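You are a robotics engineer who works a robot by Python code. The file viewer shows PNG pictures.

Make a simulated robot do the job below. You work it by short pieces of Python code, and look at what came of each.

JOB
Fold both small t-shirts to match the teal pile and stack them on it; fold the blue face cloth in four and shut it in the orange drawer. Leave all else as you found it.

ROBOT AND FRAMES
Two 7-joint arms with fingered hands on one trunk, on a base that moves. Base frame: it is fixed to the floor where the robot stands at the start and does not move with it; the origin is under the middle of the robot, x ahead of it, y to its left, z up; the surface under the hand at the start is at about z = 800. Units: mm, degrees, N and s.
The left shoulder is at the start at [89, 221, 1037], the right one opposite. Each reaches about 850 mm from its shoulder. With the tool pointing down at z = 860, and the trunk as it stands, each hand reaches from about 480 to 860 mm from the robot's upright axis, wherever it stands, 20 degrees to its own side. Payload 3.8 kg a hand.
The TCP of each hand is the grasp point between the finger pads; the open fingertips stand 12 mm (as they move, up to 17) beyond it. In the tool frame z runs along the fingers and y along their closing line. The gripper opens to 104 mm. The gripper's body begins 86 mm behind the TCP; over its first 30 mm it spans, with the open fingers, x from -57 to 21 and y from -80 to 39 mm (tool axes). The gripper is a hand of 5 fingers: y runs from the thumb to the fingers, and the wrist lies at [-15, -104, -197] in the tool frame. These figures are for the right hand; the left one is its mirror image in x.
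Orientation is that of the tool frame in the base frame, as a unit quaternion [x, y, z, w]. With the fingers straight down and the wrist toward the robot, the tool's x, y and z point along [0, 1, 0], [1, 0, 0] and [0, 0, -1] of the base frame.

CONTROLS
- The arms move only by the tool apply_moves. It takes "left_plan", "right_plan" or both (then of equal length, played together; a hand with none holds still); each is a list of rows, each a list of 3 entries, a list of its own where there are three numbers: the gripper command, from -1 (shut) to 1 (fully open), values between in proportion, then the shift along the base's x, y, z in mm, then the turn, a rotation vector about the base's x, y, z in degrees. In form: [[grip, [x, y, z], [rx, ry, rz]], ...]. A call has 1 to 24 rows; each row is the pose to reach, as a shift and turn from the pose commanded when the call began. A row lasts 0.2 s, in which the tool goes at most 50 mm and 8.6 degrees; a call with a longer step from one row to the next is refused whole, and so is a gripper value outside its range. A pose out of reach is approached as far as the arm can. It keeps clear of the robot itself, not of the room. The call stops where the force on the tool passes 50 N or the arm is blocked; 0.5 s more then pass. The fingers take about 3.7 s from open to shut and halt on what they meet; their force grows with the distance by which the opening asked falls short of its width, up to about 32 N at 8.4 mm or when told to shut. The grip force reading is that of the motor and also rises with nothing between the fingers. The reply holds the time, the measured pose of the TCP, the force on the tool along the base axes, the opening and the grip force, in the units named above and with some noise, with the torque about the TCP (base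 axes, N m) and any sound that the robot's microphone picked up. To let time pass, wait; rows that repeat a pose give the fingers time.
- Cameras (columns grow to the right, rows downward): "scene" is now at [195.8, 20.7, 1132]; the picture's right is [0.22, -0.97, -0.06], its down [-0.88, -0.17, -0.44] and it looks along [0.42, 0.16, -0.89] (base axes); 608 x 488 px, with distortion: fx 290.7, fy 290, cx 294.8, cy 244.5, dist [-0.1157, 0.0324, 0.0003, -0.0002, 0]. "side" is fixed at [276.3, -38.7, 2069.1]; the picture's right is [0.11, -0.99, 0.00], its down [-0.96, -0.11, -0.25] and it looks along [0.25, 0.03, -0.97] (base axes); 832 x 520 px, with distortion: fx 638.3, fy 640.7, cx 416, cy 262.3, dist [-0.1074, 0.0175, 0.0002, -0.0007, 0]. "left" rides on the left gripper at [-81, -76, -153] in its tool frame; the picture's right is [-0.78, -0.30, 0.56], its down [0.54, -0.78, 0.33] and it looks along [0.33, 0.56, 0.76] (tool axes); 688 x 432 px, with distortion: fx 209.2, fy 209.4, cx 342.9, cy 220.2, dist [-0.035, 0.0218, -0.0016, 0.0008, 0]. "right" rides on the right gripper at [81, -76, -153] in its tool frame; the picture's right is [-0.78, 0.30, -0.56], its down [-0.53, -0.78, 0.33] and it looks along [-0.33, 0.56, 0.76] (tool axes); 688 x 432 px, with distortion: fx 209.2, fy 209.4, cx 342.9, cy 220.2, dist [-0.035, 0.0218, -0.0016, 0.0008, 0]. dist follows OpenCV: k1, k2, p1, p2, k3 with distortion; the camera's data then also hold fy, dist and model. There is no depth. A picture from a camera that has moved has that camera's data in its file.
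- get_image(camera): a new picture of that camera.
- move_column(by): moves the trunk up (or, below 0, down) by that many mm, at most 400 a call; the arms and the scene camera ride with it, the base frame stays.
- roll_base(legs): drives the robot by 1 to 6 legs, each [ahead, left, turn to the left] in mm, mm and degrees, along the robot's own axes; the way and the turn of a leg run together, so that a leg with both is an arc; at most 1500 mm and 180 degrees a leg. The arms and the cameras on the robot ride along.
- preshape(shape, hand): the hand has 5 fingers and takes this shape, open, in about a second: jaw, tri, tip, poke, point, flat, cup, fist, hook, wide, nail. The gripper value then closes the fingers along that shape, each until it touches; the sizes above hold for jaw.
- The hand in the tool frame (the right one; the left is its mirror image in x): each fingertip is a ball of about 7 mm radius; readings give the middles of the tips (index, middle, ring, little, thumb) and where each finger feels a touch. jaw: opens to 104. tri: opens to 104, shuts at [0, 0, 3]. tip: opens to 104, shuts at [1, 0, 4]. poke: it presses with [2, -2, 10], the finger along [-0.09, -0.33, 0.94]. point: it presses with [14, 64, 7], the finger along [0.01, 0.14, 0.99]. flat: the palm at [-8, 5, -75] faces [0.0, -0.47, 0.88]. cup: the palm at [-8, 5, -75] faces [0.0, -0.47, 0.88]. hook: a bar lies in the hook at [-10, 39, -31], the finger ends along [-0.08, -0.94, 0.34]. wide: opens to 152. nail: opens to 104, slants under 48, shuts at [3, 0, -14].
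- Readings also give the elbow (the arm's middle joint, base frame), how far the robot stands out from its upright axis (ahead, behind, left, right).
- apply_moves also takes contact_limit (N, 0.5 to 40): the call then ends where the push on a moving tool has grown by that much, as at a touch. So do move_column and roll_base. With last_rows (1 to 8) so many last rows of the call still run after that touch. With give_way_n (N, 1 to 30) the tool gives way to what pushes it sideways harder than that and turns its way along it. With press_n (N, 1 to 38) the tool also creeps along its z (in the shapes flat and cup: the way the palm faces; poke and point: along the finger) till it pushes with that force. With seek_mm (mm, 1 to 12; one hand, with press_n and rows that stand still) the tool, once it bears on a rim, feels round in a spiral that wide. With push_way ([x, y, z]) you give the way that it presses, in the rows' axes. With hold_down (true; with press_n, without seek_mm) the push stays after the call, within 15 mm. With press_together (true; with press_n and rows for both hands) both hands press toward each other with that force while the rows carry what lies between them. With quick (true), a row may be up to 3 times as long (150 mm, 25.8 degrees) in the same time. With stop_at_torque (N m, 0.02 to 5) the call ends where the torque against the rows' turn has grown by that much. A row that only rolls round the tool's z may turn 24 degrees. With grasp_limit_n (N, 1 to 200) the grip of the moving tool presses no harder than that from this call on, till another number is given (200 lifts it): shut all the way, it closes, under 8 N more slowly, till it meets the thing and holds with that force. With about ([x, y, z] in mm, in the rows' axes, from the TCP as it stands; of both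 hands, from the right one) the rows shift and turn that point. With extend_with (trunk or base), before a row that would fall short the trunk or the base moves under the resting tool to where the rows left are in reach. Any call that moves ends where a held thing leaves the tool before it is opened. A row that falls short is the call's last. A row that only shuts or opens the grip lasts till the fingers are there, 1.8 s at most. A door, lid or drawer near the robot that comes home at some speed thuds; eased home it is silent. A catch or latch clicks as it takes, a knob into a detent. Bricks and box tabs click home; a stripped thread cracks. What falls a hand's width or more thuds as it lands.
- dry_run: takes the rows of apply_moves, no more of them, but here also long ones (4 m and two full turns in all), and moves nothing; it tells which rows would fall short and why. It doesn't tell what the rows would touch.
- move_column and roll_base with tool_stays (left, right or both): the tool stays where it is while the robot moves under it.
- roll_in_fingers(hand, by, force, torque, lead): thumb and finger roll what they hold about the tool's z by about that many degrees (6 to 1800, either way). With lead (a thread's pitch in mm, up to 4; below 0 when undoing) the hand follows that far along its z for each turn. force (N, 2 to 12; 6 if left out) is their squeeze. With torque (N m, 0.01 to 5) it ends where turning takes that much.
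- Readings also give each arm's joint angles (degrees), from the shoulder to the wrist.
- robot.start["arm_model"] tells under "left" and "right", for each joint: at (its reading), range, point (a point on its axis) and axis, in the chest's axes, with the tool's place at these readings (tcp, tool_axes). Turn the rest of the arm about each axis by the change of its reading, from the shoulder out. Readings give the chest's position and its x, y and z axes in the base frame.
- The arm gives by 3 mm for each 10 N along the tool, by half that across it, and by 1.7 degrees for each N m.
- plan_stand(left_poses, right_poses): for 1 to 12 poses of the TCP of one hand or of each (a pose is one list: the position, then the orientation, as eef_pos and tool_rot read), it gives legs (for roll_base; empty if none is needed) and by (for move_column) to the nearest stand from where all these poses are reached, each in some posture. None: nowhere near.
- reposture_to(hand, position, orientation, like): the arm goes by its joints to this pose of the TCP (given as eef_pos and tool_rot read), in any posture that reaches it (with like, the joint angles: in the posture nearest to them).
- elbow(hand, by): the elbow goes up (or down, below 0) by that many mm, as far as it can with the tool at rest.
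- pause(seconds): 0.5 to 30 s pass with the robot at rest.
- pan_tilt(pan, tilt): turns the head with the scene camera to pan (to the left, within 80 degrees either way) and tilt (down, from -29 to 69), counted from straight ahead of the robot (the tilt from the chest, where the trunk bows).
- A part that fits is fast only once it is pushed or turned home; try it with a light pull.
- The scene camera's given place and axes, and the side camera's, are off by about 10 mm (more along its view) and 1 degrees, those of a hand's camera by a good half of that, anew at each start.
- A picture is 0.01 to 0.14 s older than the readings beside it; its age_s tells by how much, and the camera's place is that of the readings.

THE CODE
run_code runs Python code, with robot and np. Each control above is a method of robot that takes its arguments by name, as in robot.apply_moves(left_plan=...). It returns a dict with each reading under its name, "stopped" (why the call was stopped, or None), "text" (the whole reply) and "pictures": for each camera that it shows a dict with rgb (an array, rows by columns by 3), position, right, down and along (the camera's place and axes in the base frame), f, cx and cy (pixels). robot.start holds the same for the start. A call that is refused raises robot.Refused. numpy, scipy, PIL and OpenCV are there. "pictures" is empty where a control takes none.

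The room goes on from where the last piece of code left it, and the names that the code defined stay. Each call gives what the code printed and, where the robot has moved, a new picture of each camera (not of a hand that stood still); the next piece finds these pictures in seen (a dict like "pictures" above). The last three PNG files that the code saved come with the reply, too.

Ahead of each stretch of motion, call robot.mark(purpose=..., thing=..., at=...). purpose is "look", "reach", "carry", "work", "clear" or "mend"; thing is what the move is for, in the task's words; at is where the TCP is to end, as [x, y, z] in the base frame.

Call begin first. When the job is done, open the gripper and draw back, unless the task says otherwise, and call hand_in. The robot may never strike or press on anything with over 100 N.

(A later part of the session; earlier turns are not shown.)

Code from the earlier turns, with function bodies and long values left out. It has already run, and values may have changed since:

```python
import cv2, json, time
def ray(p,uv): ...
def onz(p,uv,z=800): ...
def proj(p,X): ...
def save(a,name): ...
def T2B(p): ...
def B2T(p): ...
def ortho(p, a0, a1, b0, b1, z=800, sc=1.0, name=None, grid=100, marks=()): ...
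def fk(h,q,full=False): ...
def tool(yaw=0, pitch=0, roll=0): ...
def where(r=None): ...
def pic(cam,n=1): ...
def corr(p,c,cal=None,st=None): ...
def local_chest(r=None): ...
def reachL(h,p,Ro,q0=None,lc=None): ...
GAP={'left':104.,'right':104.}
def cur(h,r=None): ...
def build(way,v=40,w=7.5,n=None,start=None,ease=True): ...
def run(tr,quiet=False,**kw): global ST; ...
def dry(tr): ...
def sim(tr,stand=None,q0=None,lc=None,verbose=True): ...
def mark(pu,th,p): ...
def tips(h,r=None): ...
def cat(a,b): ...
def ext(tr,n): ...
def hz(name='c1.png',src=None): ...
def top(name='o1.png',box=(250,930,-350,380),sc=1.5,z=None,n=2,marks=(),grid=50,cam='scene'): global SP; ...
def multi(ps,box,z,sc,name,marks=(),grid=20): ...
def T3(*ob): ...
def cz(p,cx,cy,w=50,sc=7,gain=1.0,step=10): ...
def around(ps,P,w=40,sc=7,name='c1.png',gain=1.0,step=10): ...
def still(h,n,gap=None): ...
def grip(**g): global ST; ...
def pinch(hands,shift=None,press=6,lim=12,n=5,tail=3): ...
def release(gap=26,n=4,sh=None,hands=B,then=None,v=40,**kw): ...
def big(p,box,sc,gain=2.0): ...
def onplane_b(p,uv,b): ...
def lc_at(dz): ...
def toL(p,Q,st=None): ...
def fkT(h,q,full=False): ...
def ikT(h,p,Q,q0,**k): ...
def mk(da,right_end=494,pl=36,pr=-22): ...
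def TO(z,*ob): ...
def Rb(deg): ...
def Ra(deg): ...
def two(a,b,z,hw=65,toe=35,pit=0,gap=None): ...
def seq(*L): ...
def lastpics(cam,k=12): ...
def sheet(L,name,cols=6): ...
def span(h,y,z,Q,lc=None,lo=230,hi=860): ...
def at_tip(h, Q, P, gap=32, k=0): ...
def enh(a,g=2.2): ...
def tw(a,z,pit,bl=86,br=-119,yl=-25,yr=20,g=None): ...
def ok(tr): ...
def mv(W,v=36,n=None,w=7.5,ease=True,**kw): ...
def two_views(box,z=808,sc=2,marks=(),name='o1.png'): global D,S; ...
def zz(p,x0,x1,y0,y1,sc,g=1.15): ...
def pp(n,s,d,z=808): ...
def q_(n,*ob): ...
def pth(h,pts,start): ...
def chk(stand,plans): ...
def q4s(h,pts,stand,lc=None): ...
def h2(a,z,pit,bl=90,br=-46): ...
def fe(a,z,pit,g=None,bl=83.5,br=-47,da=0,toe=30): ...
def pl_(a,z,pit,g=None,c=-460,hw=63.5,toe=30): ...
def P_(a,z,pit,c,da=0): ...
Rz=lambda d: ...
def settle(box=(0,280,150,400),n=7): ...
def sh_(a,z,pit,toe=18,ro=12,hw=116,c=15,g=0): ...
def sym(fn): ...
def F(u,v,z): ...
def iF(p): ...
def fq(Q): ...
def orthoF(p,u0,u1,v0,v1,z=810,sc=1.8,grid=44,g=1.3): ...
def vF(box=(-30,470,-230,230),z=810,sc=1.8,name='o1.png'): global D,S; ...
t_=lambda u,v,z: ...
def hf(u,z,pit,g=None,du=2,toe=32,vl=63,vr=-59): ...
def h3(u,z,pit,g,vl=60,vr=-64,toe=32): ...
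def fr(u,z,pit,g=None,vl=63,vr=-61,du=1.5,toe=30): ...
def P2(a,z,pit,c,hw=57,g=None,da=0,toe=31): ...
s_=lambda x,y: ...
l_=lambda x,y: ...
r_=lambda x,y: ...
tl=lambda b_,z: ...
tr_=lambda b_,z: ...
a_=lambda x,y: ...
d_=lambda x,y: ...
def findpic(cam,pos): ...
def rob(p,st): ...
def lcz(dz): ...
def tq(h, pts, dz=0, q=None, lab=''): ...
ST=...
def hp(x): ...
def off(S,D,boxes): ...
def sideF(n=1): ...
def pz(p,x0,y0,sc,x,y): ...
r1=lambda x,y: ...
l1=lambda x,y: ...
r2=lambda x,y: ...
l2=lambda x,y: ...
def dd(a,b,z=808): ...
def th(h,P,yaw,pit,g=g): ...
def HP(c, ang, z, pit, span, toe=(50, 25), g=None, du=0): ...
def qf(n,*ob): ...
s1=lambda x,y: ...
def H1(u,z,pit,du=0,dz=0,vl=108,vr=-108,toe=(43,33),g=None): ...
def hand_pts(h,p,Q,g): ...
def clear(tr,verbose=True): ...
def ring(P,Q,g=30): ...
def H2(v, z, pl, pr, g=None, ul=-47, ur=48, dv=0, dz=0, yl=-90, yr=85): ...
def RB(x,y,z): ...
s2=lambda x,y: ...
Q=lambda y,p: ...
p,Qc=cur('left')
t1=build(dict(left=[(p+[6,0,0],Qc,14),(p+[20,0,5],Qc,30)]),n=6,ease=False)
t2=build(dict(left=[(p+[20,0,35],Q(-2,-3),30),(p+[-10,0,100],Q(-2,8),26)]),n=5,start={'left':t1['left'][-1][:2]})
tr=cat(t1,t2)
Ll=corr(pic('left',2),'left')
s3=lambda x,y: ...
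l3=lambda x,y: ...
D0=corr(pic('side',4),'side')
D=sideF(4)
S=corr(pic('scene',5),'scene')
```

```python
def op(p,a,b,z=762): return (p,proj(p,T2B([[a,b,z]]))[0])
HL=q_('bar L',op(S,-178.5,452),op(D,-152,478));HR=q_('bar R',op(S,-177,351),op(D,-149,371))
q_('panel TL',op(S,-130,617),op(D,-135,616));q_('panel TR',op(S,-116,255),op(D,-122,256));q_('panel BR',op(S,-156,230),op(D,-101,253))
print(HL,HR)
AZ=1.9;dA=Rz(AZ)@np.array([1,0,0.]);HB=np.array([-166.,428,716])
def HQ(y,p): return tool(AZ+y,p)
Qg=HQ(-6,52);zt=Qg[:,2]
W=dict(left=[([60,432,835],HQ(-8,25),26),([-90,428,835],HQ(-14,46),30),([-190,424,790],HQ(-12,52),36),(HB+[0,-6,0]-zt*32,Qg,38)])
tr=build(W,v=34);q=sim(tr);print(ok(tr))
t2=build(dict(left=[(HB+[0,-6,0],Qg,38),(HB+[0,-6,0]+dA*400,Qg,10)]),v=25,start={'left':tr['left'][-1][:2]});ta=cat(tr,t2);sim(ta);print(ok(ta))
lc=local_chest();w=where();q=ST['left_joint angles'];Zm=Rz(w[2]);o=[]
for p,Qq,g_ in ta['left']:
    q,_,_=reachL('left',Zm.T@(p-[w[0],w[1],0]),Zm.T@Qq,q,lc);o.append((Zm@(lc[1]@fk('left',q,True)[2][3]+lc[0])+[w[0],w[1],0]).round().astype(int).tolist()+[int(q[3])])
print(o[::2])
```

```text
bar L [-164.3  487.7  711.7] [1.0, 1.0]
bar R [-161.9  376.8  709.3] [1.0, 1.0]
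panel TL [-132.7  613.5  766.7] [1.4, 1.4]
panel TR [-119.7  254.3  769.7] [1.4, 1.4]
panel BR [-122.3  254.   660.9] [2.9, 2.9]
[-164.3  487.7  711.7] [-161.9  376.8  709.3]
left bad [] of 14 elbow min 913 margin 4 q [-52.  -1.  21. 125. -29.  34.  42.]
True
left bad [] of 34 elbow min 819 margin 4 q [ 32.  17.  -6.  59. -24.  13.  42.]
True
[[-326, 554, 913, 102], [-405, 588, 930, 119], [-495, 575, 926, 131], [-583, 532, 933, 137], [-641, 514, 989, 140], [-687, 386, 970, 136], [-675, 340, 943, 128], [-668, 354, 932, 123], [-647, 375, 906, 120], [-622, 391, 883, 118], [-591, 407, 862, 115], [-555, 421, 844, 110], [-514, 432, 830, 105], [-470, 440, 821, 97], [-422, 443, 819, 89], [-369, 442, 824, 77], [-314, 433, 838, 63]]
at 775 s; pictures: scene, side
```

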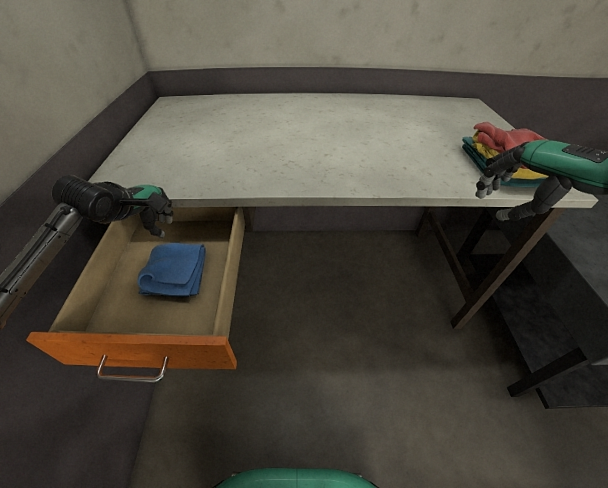

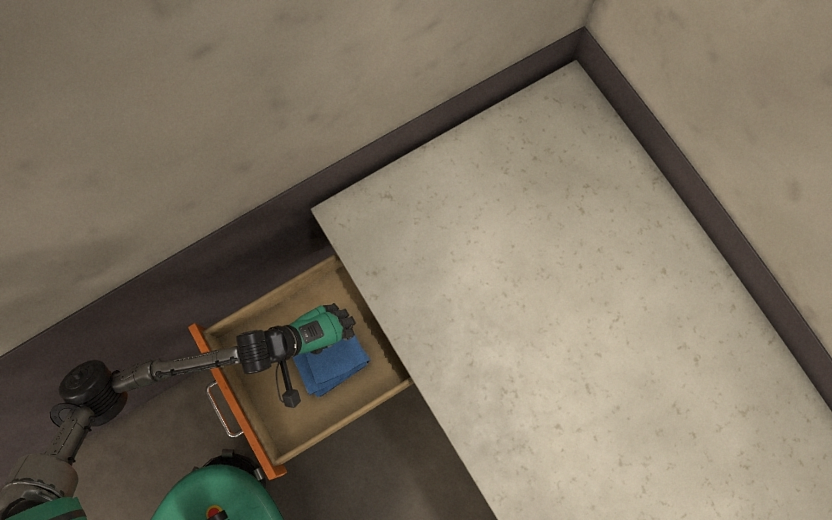

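```python
HB=np.array([-163.,424,712.5]);Qg=HQ(-4,52);zt=Qg[:,2]
W=dict(left=[([50,432,822],HQ(-8,24),26),([-95,428,822],HQ(-13,45),28),([-178,425,785],HQ(-10,51),30),(HB-zt*30,Qg,30)])
tr=build(W,v=32);q=sim(tr)
mark('reach','orange drawer',HB-zt*3)
if ok(tr): r=run(tr)
S=corr(pic('scene',3),'scene');Ll=corr(pic('left',3),'left');D=sideF(2)
save(np.hstack([zz(Ll,250,470,130,350,3.8,1.6),zz(S,0,260,228,488,3.216,1.6)[:836]]),'c2.png');print(tips('left'))
```

```text
left bad [] of 14 elbow min 912 margin 5 q [-51.  -0.  19. 125. -23.  31.  36.]
t 778.6 stopped None
left T [-186.4  425.3  731.4] y [0.61, -0.02, 0.79] z [0.79, -0.03, -0.61] F [-0.7  0.4 -0.9] gap 30.5 gf 0.0 q [-55.7, 15.3, 12.8, 124.5, 10.6, 30.2, 8.8] elb [-672.2  426.2  960.8]
  | left joints allow a turn about the tool's z of: [150.0, -40.0]
[[-170.2  418.5  746.7]
 [-170.5  435.6  745.5]
 [-171.8  452.9  748.6]
 [-179.3  467.2  757.8]
 [-197.8  425.9  710.9]]
at 779 s; pictures: scene, left, side, c2.png
```

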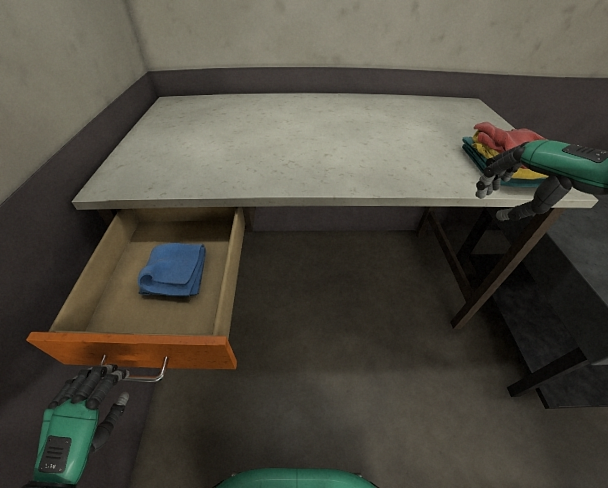

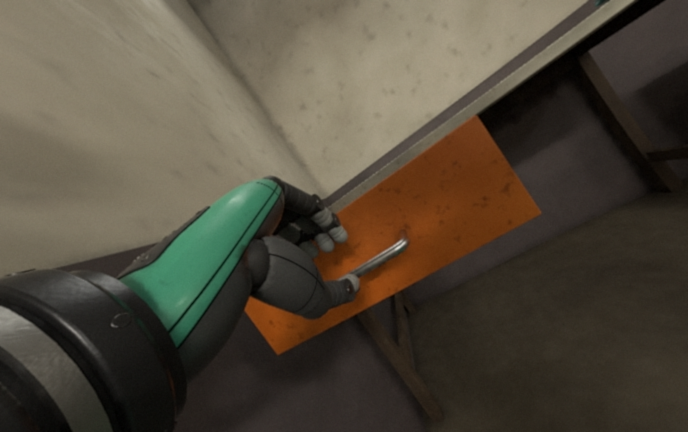

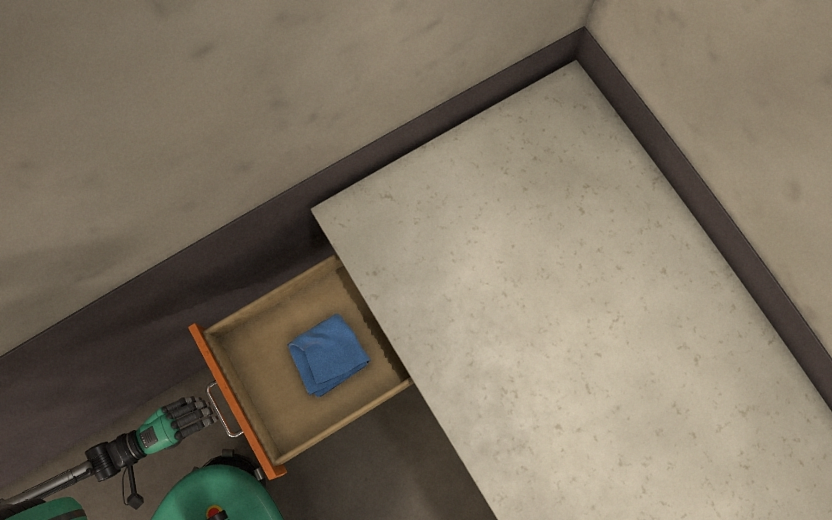

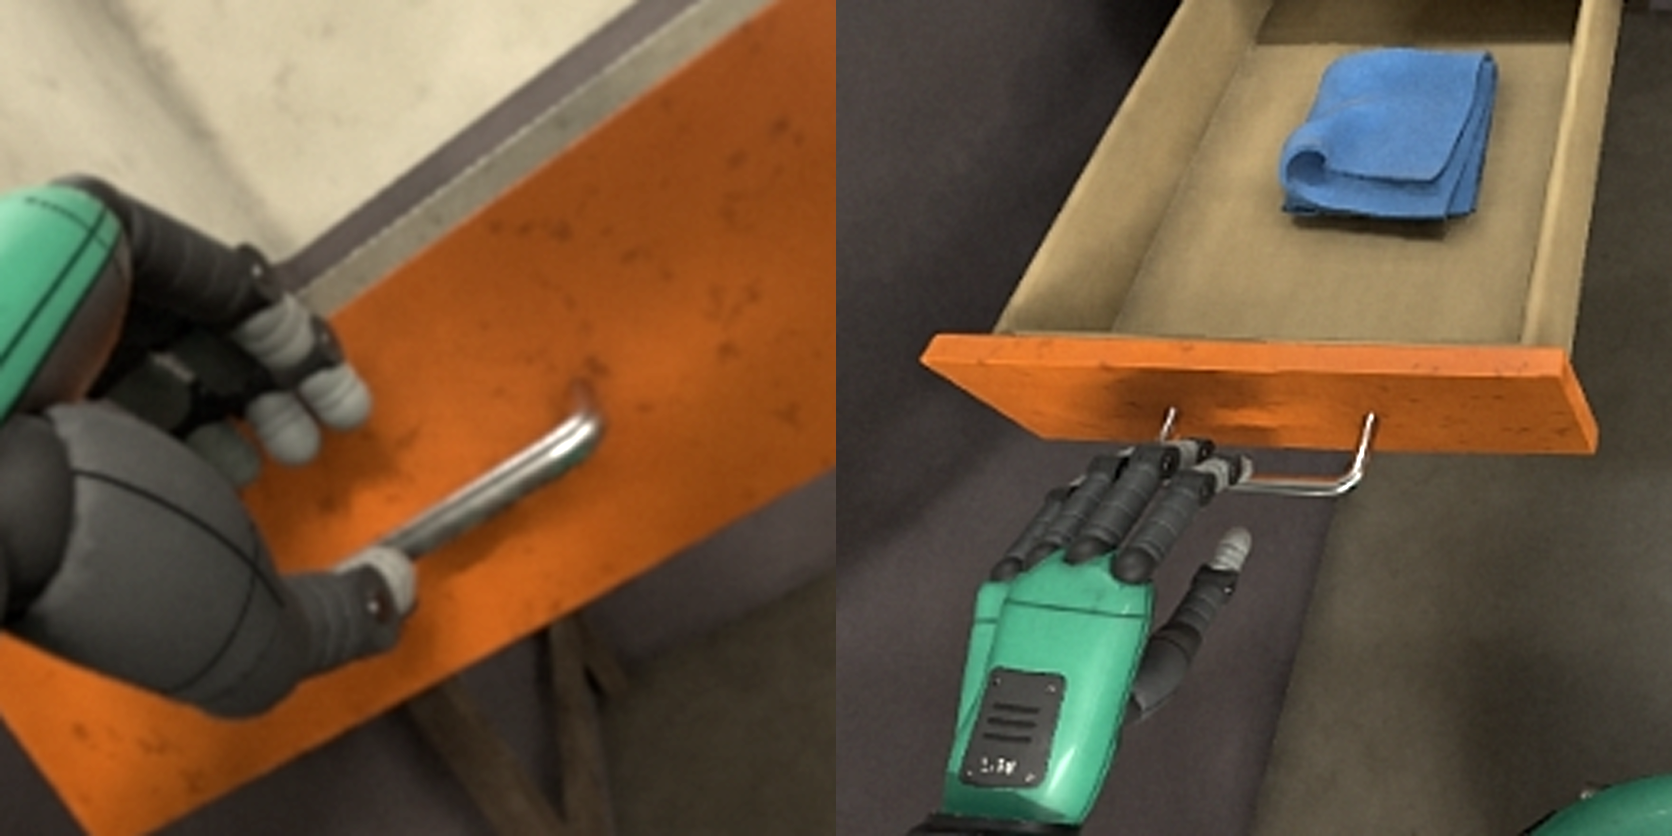

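```python
zs=[]
for uv in((450,527),(500,490),(545,458)):
    p_,px=pz(Ll,250,130,3.8,*uv);d=B2T(ray(p_,px)[0]);o=B2T(p_['position']);X=o+d*(-163-o[0])/d[0];print(X);zs.append(X[2])
HB[2]=.5*(np.mean(zs)+712.5) if abs(np.mean(zs)-712.5)<8 else np.nan;print(HB)
if np.isfinite(HB[2]):
    r=mv(dict(left=[(HB-zt*2,Qg,26)]),n=3)
    mark('work','orange drawer',HB+dA*345)
    r=grip(left=0,grasp_limit_n=12)
    print(tips('left'))
Ll=corr(pic('left',2),'left');save(zz(Ll,250,470,130,350,3.8,1.6),'c2.png')
```

```text
[-163.   415.2  702.6]
[-163.   398.6  704.3]
[-163.   384.5  705.5]
[-163.  424.   nan]
at 779 s; pictures: c2.png
```

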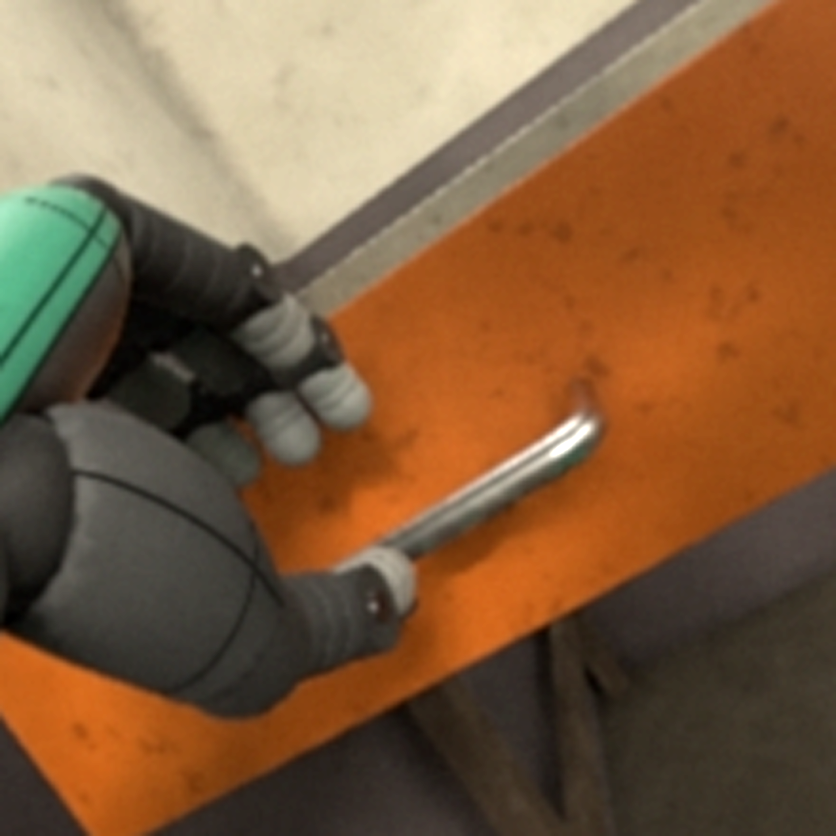

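```python
def dots(p,P,x0,x1,y0,y1,sc,g=1.6):
    im=zz(p,x0,x1,y0,y1,sc,g).copy()
    for X in P:
        u,v=proj(p,T2B([X]))[0];cv2.circle(im,(int((u-x0+.5)*sc),int((v-y0+.5)*sc)),4,(255,0,255),-1)
    return im
P=list(tips('left'))+[np.array([-163.3,b_,711.]) for b_ in(390,410,430)]
save(np.hstack([dots(S,P,70,180,335,435,6.4),dots(D,P,160,260,360,460,6.4),dots(Ll,P,305,425,205,305,6.4)]),'c1.png')
```

```text
at 779 s; pictures: none, as the robot has not moved
```

View c1.png

```text
The path c1.png is not an absolute path, it should start with `/`. Maybe you meant /c1.png?
```

```python
A=[dots(S,P,70,180,335,435,6),dots(D,P,160,260,360,460,6),dots(Ll,P,305,425,205,305,6)];print([a.shape for a in A])
save(np.hstack(A),'cmp.png')
```

```text
[(600, 660, 3), (600, 600, 3), (600, 720, 3)]
at 779 s; pictures: cmp.png
```

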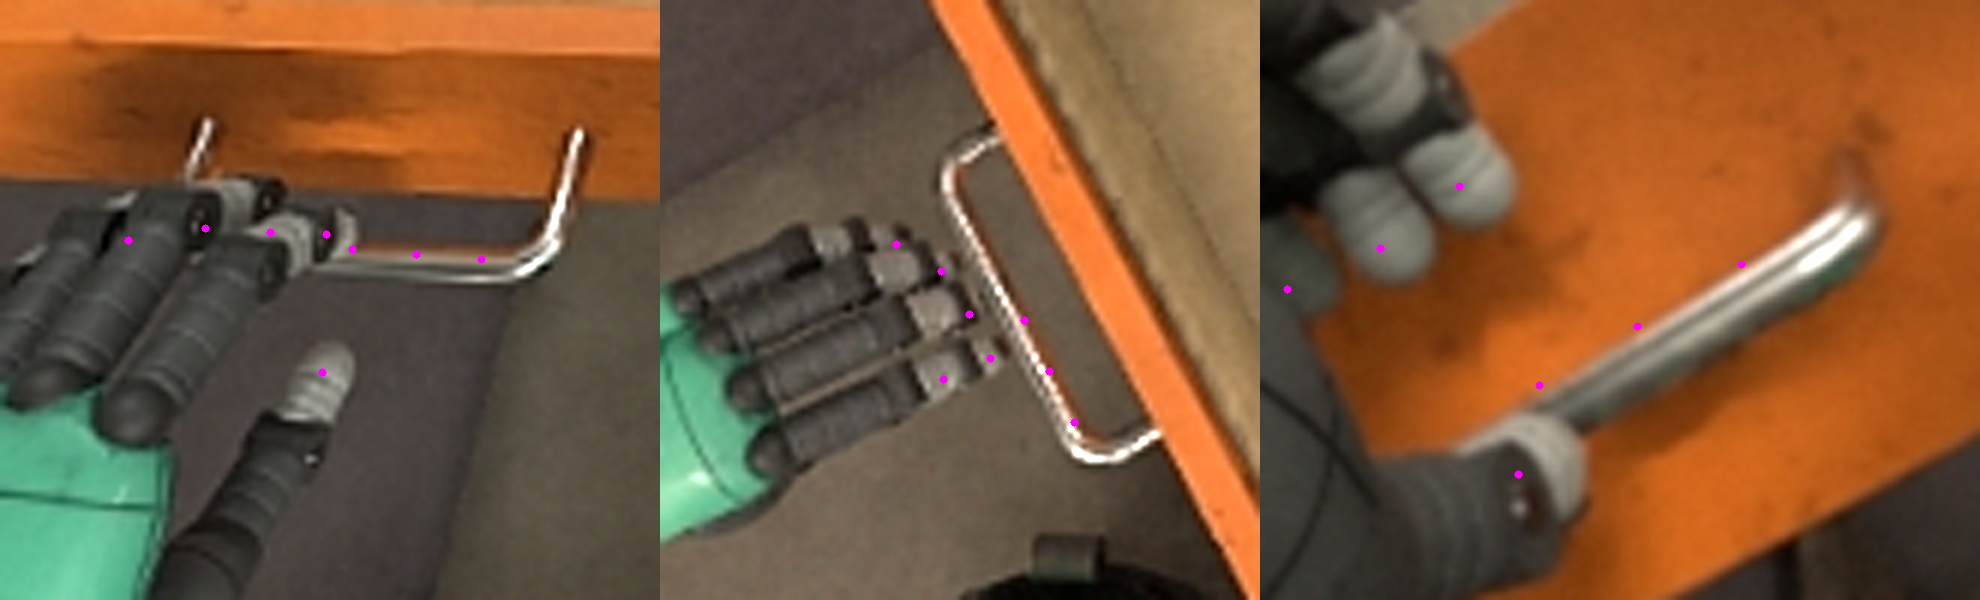

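```python
HB=np.array([-166.,424,703.5])
mark('reach','orange drawer',HB)
r=mv(dict(left=[(HB-zt*2,Qg,26)]),n=3)
mark('work','orange drawer',HB+dA*345)
r=grip(left=0,grasp_limit_n=12)
print(tips('left'))
Ll=corr(pic('left',2),'left');S=corr(pic('scene',2),'scene');save(np.hstack([zz(Ll,290,430,190,330,5.5,1.6),zz(S,60,200,300,440,5.5,1.6)]),'c2.png')
```

```text
t 779.7 stopped None
left T [-167.2  423.7  704.1] y [0.61, -0.02, 0.79] z [0.79, -0.03, -0.61] F [-0.7  0.4 -0.9] gap 26.3 gf 0.1 q [-48.9, 15.8, 10.2, 118.5, 10.0, 29.8, 8.2] elb [-654.5  427.6  933. ]
  | left joints allow a turn about the tool's z of: [230.0, -40.0]
t 781.4 stopped None
left T [-165.8  424.   703.9] y [0.62, -0.03, 0.79] z [0.79, -0.03, -0.62] F [ 3.3  0.3 -0.9] gap 6.7 gf 12.2 q [-48.7, 15.9, 10.2, 118.4, 10.0, 29.6, 8.1] elb [-653.7  428.4  932. ]
  | left_mean force: [0.99, -0.33, -0.42]
  | left_touch: [[-6.5, 8.0, 2.3], [10.0, 7.3, 1.3], [27.1, 6.2, -1.1], -, [-0.4, -2.3, 0.6]]
  | right_mean force: [0.47, 0.4, -0.02]
  | left joints allow a turn about the tool's z of: [230.0, -40.0]
[[-155.5  418.   710.7]
 [-156.1  433.2  710.7]
 [-157.9  452.   712.1]
 [-168.9  466.3  718.1]
 [-168.7  424.2  696.7]]
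at 781 s; pictures: scene, left, side, c2.png
```

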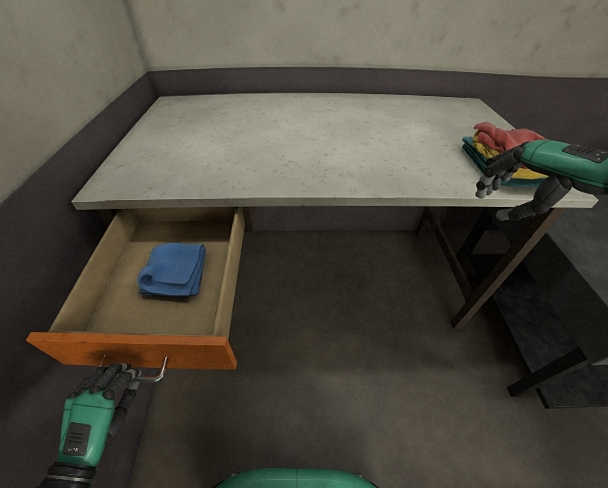

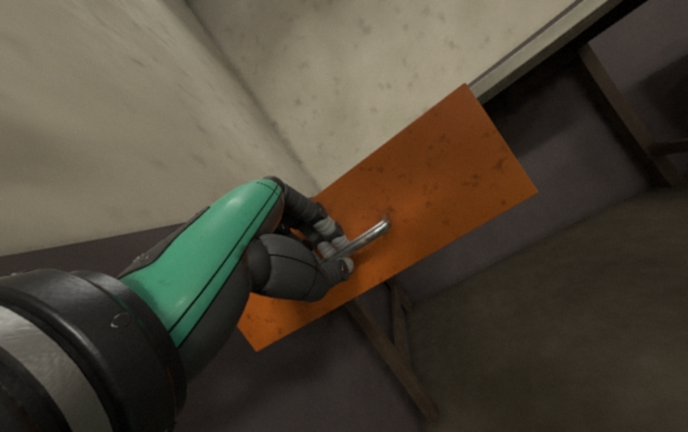

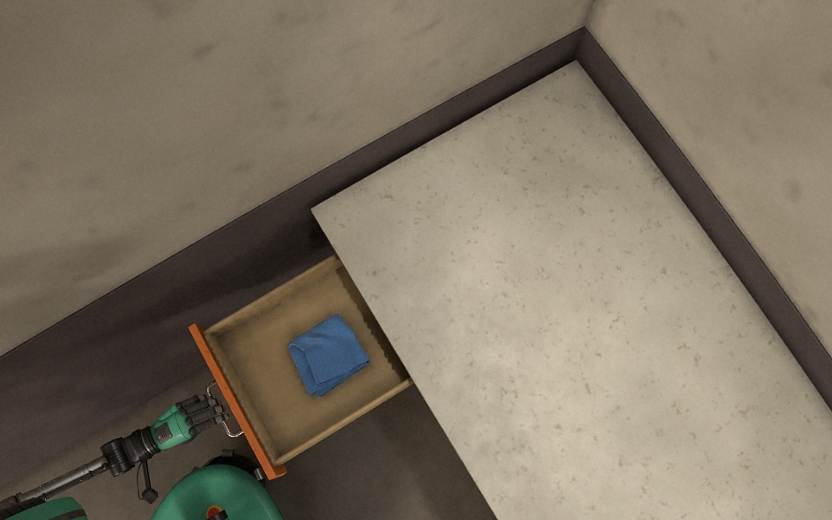

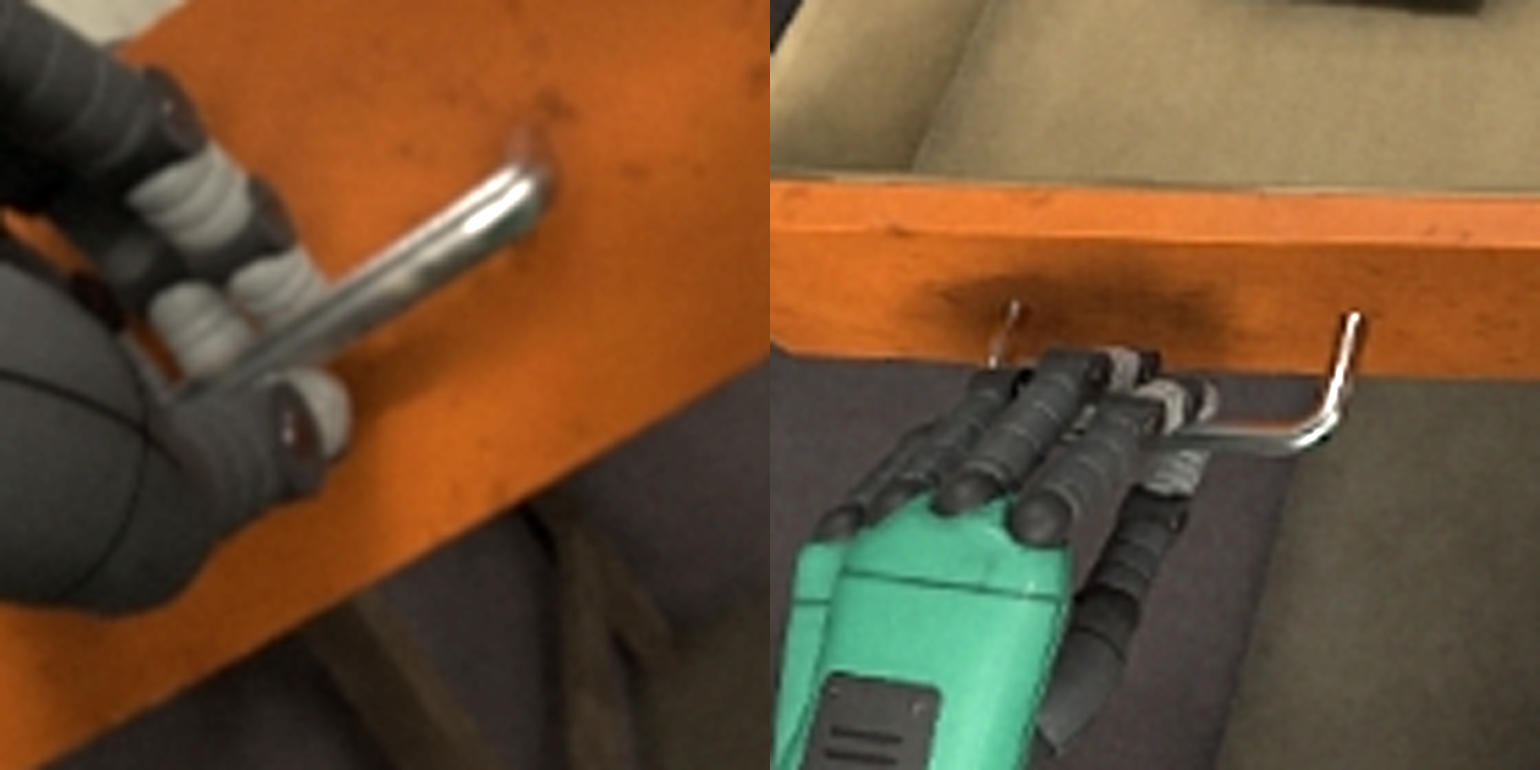

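```python
p0,Qc=cur('left')
r=mv(dict(left=[(p0+dA*295,Qc,0)]),n=15,give_way_n=5,grasp_limit_n=18)
print(tips('left'),cur('left')[0]-p0)
Ll=corr(pic('left',2),'left');S=corr(pic('scene',2),'scene');save(np.hstack([zz(Ll,290,430,190,330,5.5,1.6),zz(S,70,280,160,370,3.667,1.6)[:770]]),'c2.png')
```

```text
t 784.9 stopped None
left T [126.4 435.5 699.3] y [0.62, -0.02, 0.78] z [0.78, -0.03, -0.62] F [-2.9  1.9 -3.6] gap 4.2 gf 18.4 q [8.4, 21.4, -3.9, 84.6, 10.9, 8.3, 10.4] elb [-411.2  452.   822.2]
  | left_touch: [-, -, -, [43.2, 4.0, -12.9], [0.1, -1.6, -6.0]]
  | left joints allow a turn about the tool's z of: [280.0, -30.0]
[[131.1 429.2 702.1]
 [130.6 446.3 702.4]
 [128.6 462.4 702.5]
 [123.8 478.6 712.8]
 [123.9 435.4 695.9]] [292.2  11.5  -4.6]
at 785 s; pictures: scene, left, side, c2.png
```

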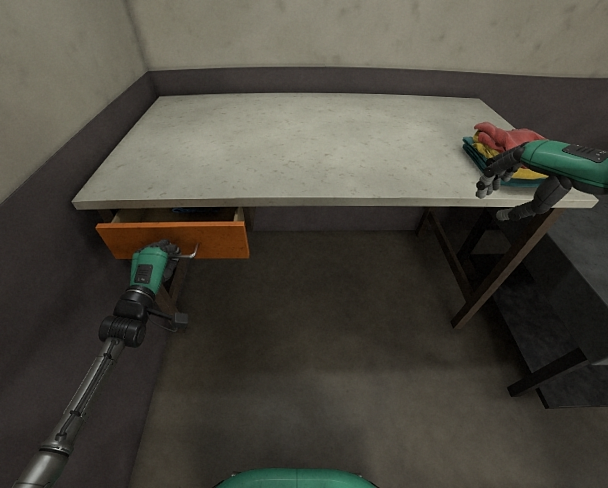

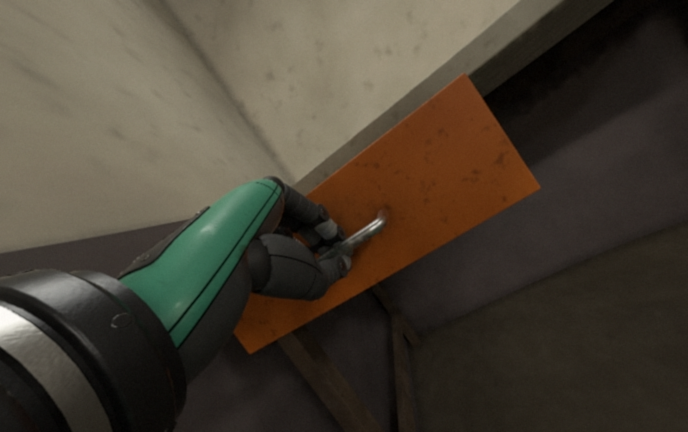

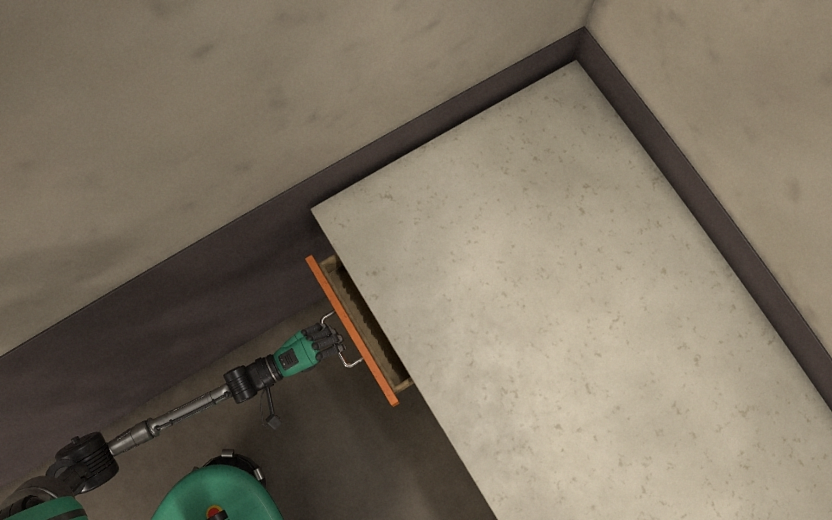

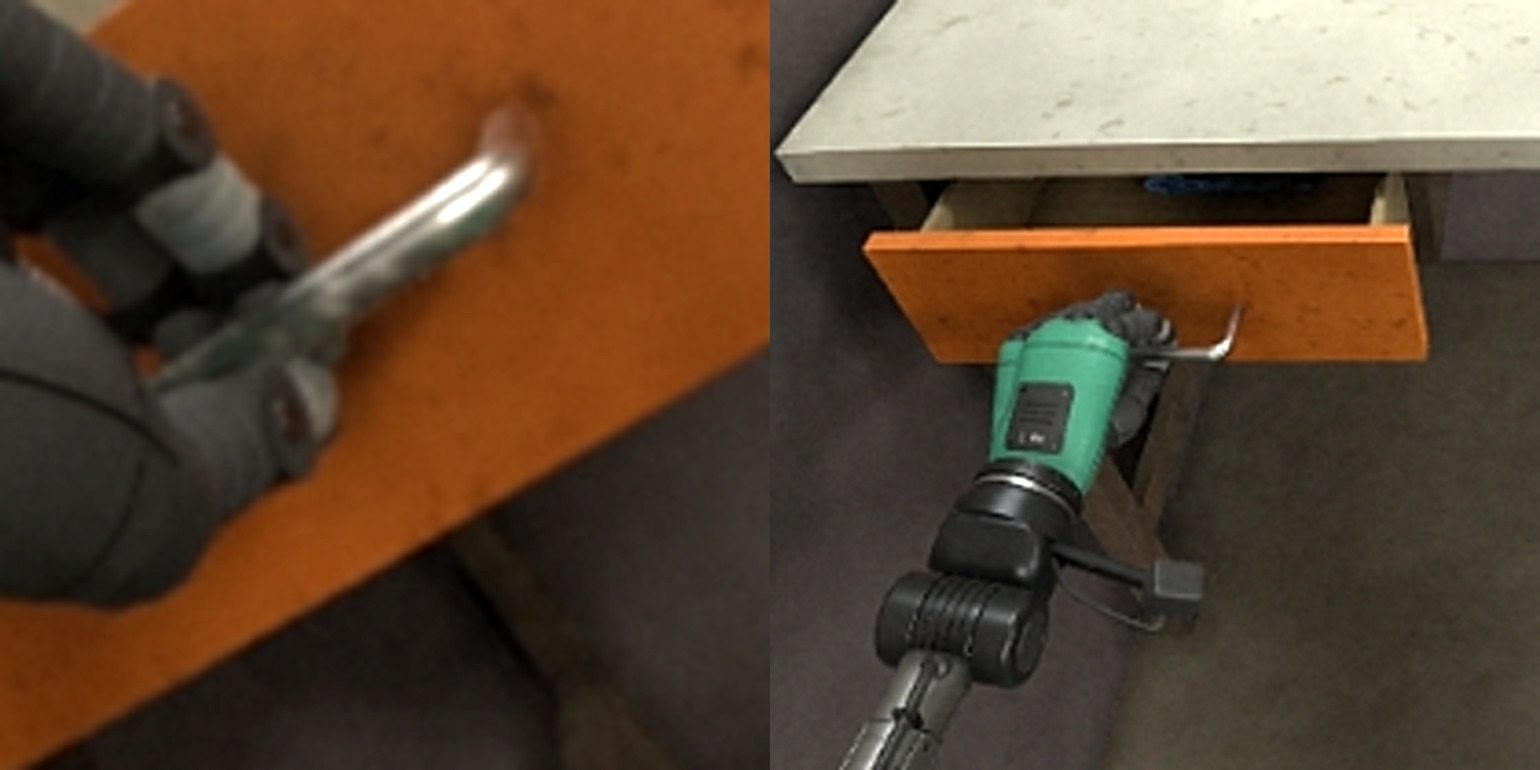

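```python
p1,Qc=cur('left');dA=Rz(2.0)@np.array([1,0,0.])
r=mv(dict(left=[(p1+dA*100+[0,0,2],Qc,0)]),n=20,ease=False,contact_limit=14)
print(tips('left'),cur('left')[0]-p0)
Ll=corr(pic('left',2),'left');S=corr(pic('scene',2),'scene');D=sideF(2);Rr=corr(pic('right',2),'right')
save(np.hstack([zz(Ll,230,560,50,380,2.333,1.6)[:769],zz(S,70,280,160,370,3.667,1.6)[:769]]),'c2.png')
save(np.hstack([zz(D,280,440,230,420,4,1.4),zz(Rr,100,290,0,190,4,2.0)]),'c1.png')
```

```text
t 789.2 stopped stopped in row 19 (left hand): the held thing left the tool; the commanded pose is now the measured one
left T [210.5 437.7 696.1] y [0.62, -0.02, 0.78] z [0.78, -0.03, -0.62] F [-4.7 -0.4 -6.8] gap 5.0 gf 17.3 q [27.6, 20.6, -11.6, 62.8, 10.7, 12.1, 12.5] elb [-321.9  445.5  840. ]
  | left_touch: [-, -, -, -, [0.6, -6.3, -18.9]]
  | left joints allow a turn about the tool's z of: [290.0, -40.0]
  | heard: thud
  | stopped in row 19 (left hand): the held thing left the tool; the commanded pose is now the measured one
[[215.1 431.4 698.9]
 [215.1 448.7 700.1]
 [212.6 464.6 699.2]
 [206.3 480.8 709.3]
 [210.5 439.  693.8]] [376.3  13.7  -7.8]
at 789 s; pictures: scene, left, side, c2.png, c1.png
```

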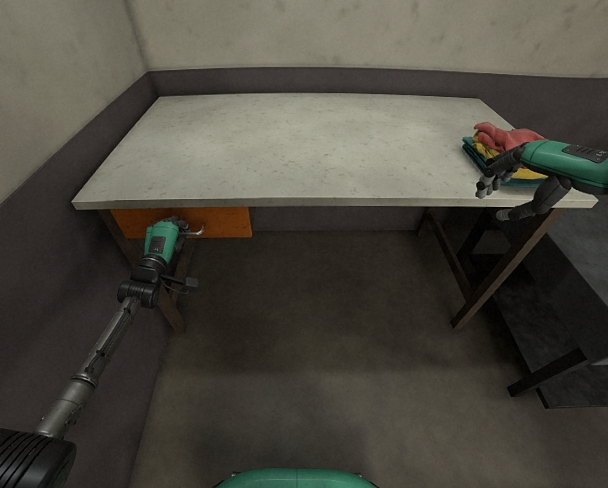

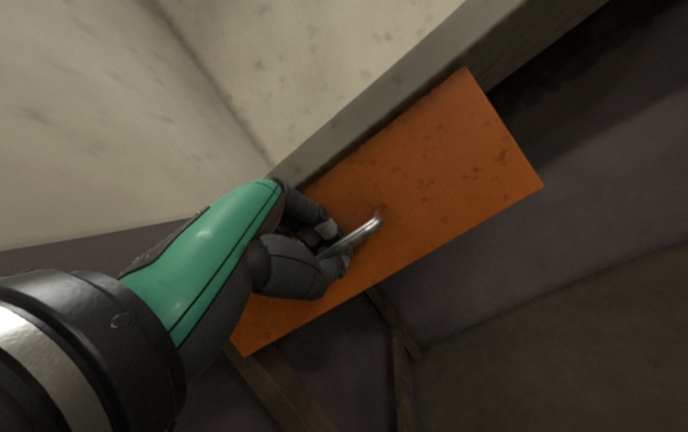

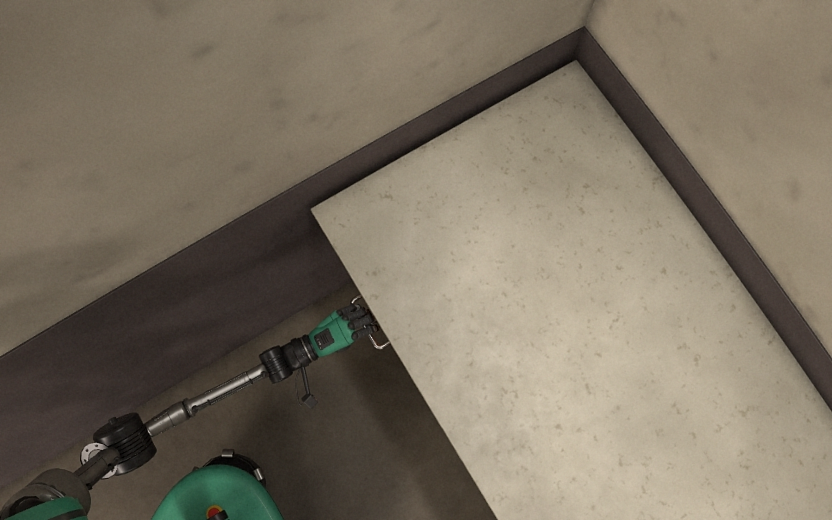

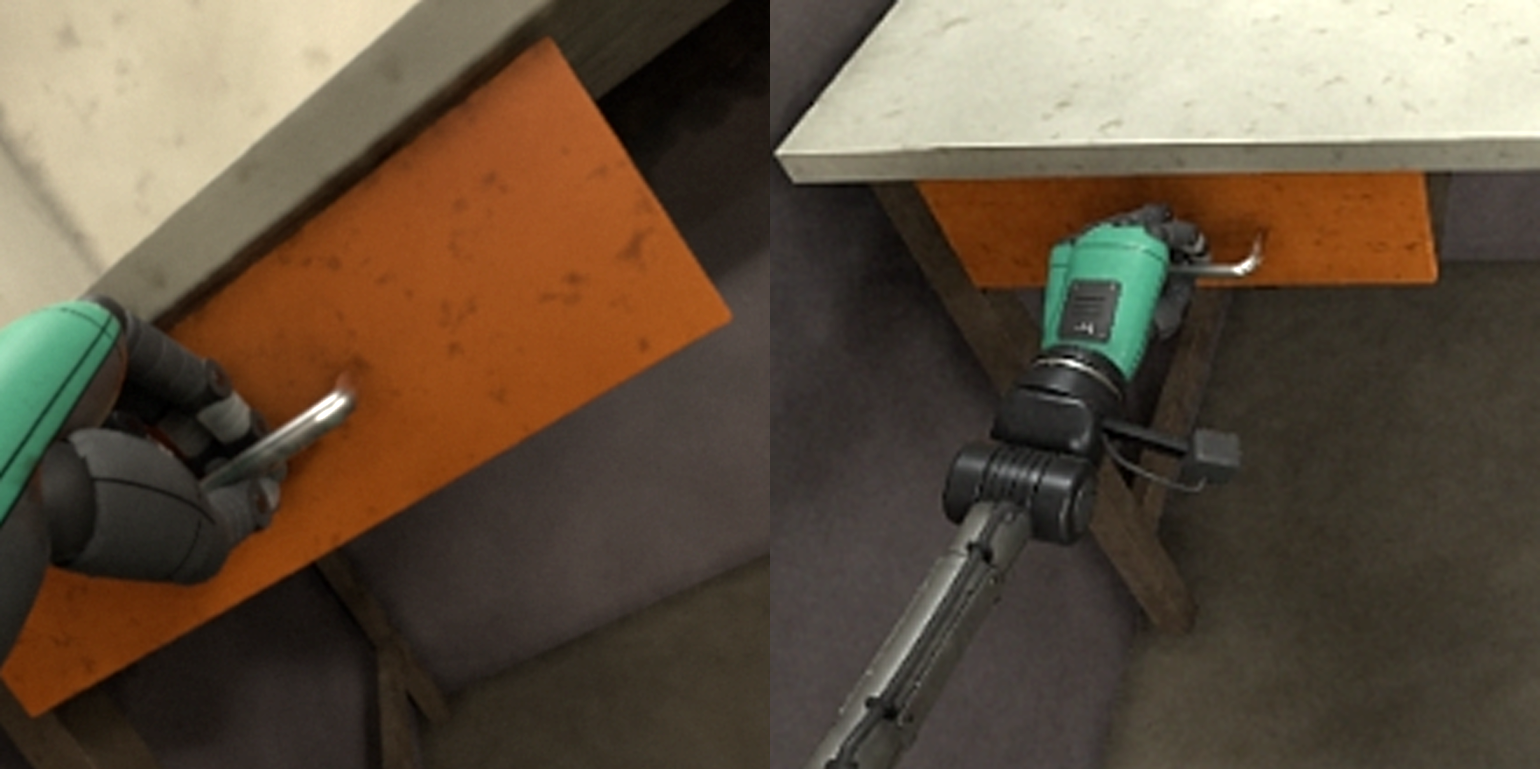

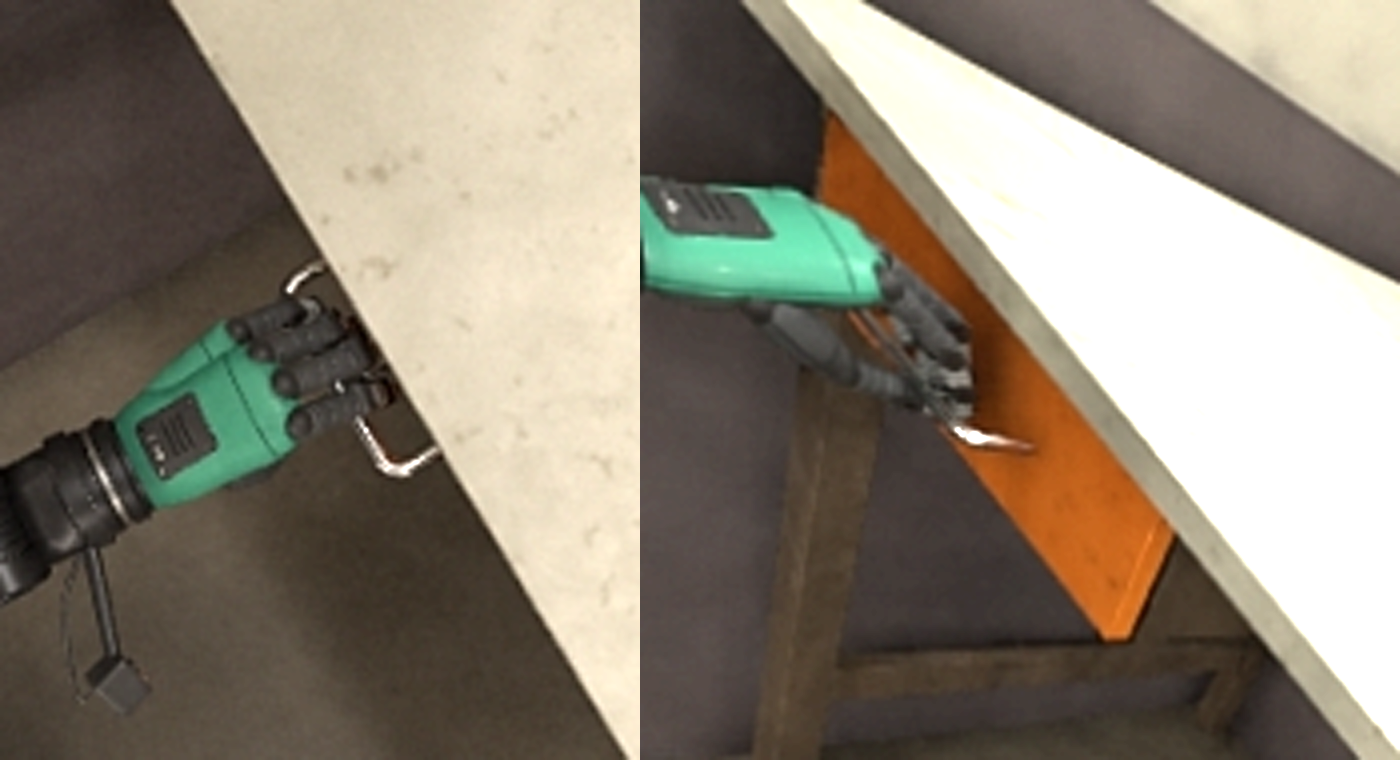

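```python
q_('panel BR',pz(S,70,160,3.667,1435-770,281),pz(Ll,230,50,2.333,732,319),pz(Rr,100,0,4,1110-640,640))
q_('panel BL',pz(S,70,160,3.667,976-770,287),pz(Ll,230,50,2.333,33,716))
q_('bar R',pz(S,70,160,3.667,1245-770,268),pz(D,280,230,4,393,468),pz(Rr,100,0,4,965-640,435))
print(B2T(onz(*pz(Ll,230,50,2.333,549,36),z=768)))
for uv in((205,199.5),(250,198.5)):print('table edge',B2T(onz(S,uv,z=802)))
print(ST['text'])
save(zz(Rr,180,290,100,200,9,2.6),'c1.png')
```

```text
panel BR [243.3 268.5 651.3] [0.5, 2.2, 2.2]
panel BL [227.5 627.7 651.2] [1.2, 1.2]
bar R [196.8 388.5 711. ] [1.5, 0.8, 1.7]
[258.7 259.6 768. ]
table edge [214.6 356.7 802. ]
table edge [219.8 251.  802. ]
t: 789.2
left_eef_pos: [474.5, 103.6, 696.1]
left_tool_rot: [0.857, 0.278, 0.133, 0.414]
left_ft_force: [-3.2, 3.5, -6.8]
left_ft_torque: [-0.09, -0.08, 0.03]
left_finger_gap: 5.0
left_finger_force: 17.3
left_shape: jaw
left_fingertips: [[-6.1, 5.2, 2.1], [11.2, 5.8, 0.8], [27.0, 3.2, -1.1], [42.9, 6.8, -12.8], [1.3, -1.8, 1.4]]
left_touch: [-, -, -, -, [0.6, -6.3, -18.9]]
left_joint angles: [27.6, 20.6, -11.6, 62.8, 10.7, 12.1, 12.5]
left_elbow: [152.9, 527.9, 840.0]
right_eef_pos: [-110.8, -108.0, 965.3]
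right_tool_rot: [0.813, 0.556, 0.099, 0.145]
right_ft_force: [0.6, 1.0, 0.3]
right_ft_torque: [-0.05, 0.09, -0.08]
right_finger_gap: 28.0
right_finger_force: 0.1
right_shape: jaw
right_fingertips: [[5.5, 20.5, 4.0], [-10.8, 20.8, 3.7], [-28.3, 20.8, 1.5], [-44.0, 23.4, -12.0], [0.5, -22.3, 3.8]]
right_joint angles: [45.0, 102.8, -35.0, 125.7, 101.4, -25.9, -3.8]
right_elbow: [-559.9, 92.8, 1149.9]
left joints allow a turn about the tool's z of: [290.0, -40.0]
trunk travel left (down, up): [-179.0, 277.0]
robot x, y, heading: [-202.4, 458.4, -51.4]
stands out: [720.0, 340.0, 380.0, 580.0]
chest position: [-184.0, 439.0, 1103.9]
chest axes: [[0.6156, -0.7622, -0.2003], [0.7779, 0.6284, -0.0003], [0.1261, -0.1557, 0.9797]]
head pan, tilt: [0.1, 35.9]
heard: thud
stopped in row 19 (left hand): the held thing left the tool; the commanded pose is now the measured one
at 789 s; pictures: c1.png
```

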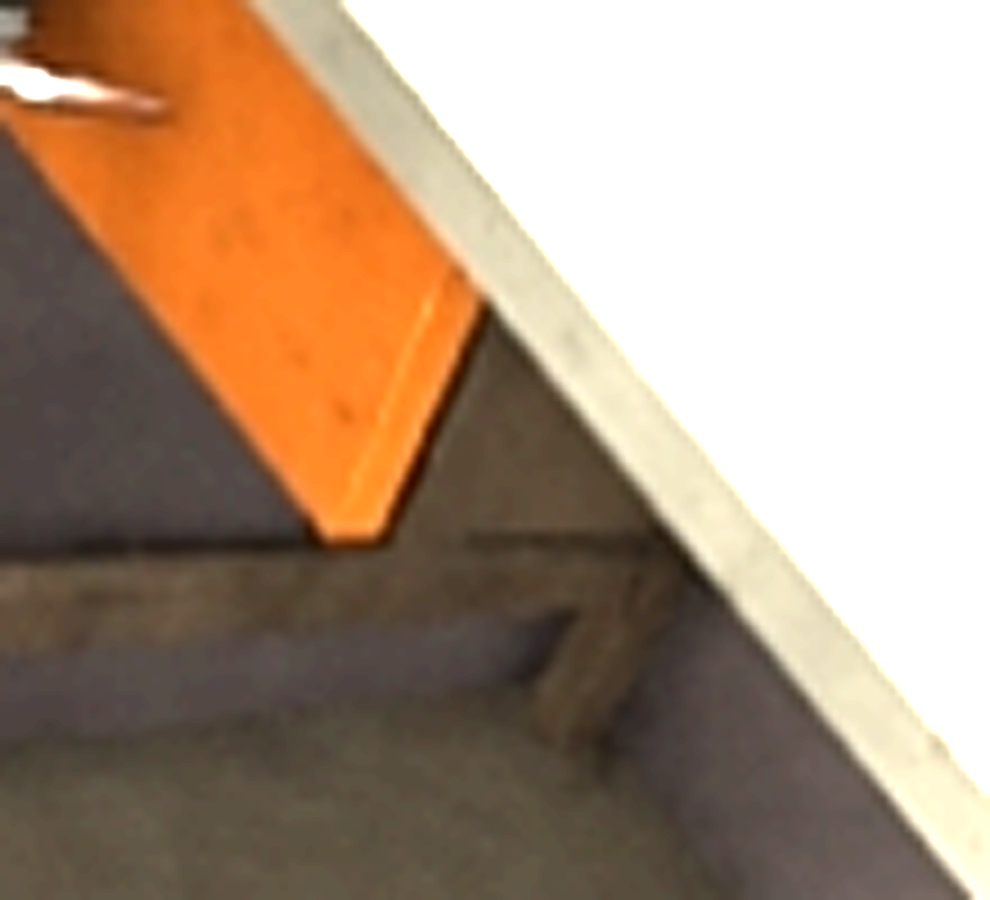

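```python
p,Qc=cur('left');zt=Qc[:,2]
t1=build(dict(left=[(p-zt*3,Qc,26)]),n=5,ease=False);GAP['left']=26
t2=build(dict(left=[(p-zt*40,Qc,28),(p-zt*110,Qc,50),([10,420,850],HQ(-8,35),104)]),v=20,start={'left':t1['left'][-1][:2]});GAP['left']=0
tl2=cat(t1,t2)['left'];N=len(tl2);pr,Qr=cur('right')
tr=dict(left=tl2,right=[(pr,Qr,28+(104-28)*(i+1)/N) for i in range(N)]);print(N);sim(tr)
mark('clear','orange drawer',[10,420,850])
if ok(tr): r=run(tr)
Ll=corr(pic('left',2),'left');S=corr(pic('scene',4),'scene');D=sideF(2);Rr=corr(pic('right',2),'right')
save(zz(Rr,180,290,100,200,9,2.6),'c1.png')
save(np.hstack([zz(S,70,280,160,370,3.667,1.6)[:769],zz(D,280,440,230,420,4.05,1.4)[:769]]),'c2.png')
save(zz(S,440,608,100,230,7,1.4),'o1.png')
```

```text
20
left bad [] of 20 elbow min 828 margin 10 q [-14.  39.  13. 134.  24. -36.  19.]
right bad [] of 20 elbow min 1132 margin 18 q [ 57. 100. -45. 126.  98. -29.  -3.]
t 795.2 stopped None
left T [ 10.  419.3 853.1] y [0.82, -0.09, 0.57] z [0.57, -0.05, -0.82] F [0.1 0.2 0.2] gap 97.2 gf 0.0 q [-13.8, 38.7, 13.3, 134.3, 23.2, -36.7, 19.3] elb [-497.2  533.   881.9]
right T [  16.5 -153.9  965.5] y [0.81, 0.48, 0.35] z [0.3, 0.18, -0.94] F [-0.   0.8  0.1] gap 98.0 gf 0.1 q [45.0, 102.8, -34.9, 125.7, 101.4, -25.9, -3.9] elb [-417.8 -384.1 1149.9]
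  | left joints allow a turn about the tool's z of: [30.0, -50.0]
  | right joints allow a turn about the tool's z of: [0.0, -180.0]
at 795 s; pictures: scene, right, left, side, c1.png, c2.png, o1.png
```

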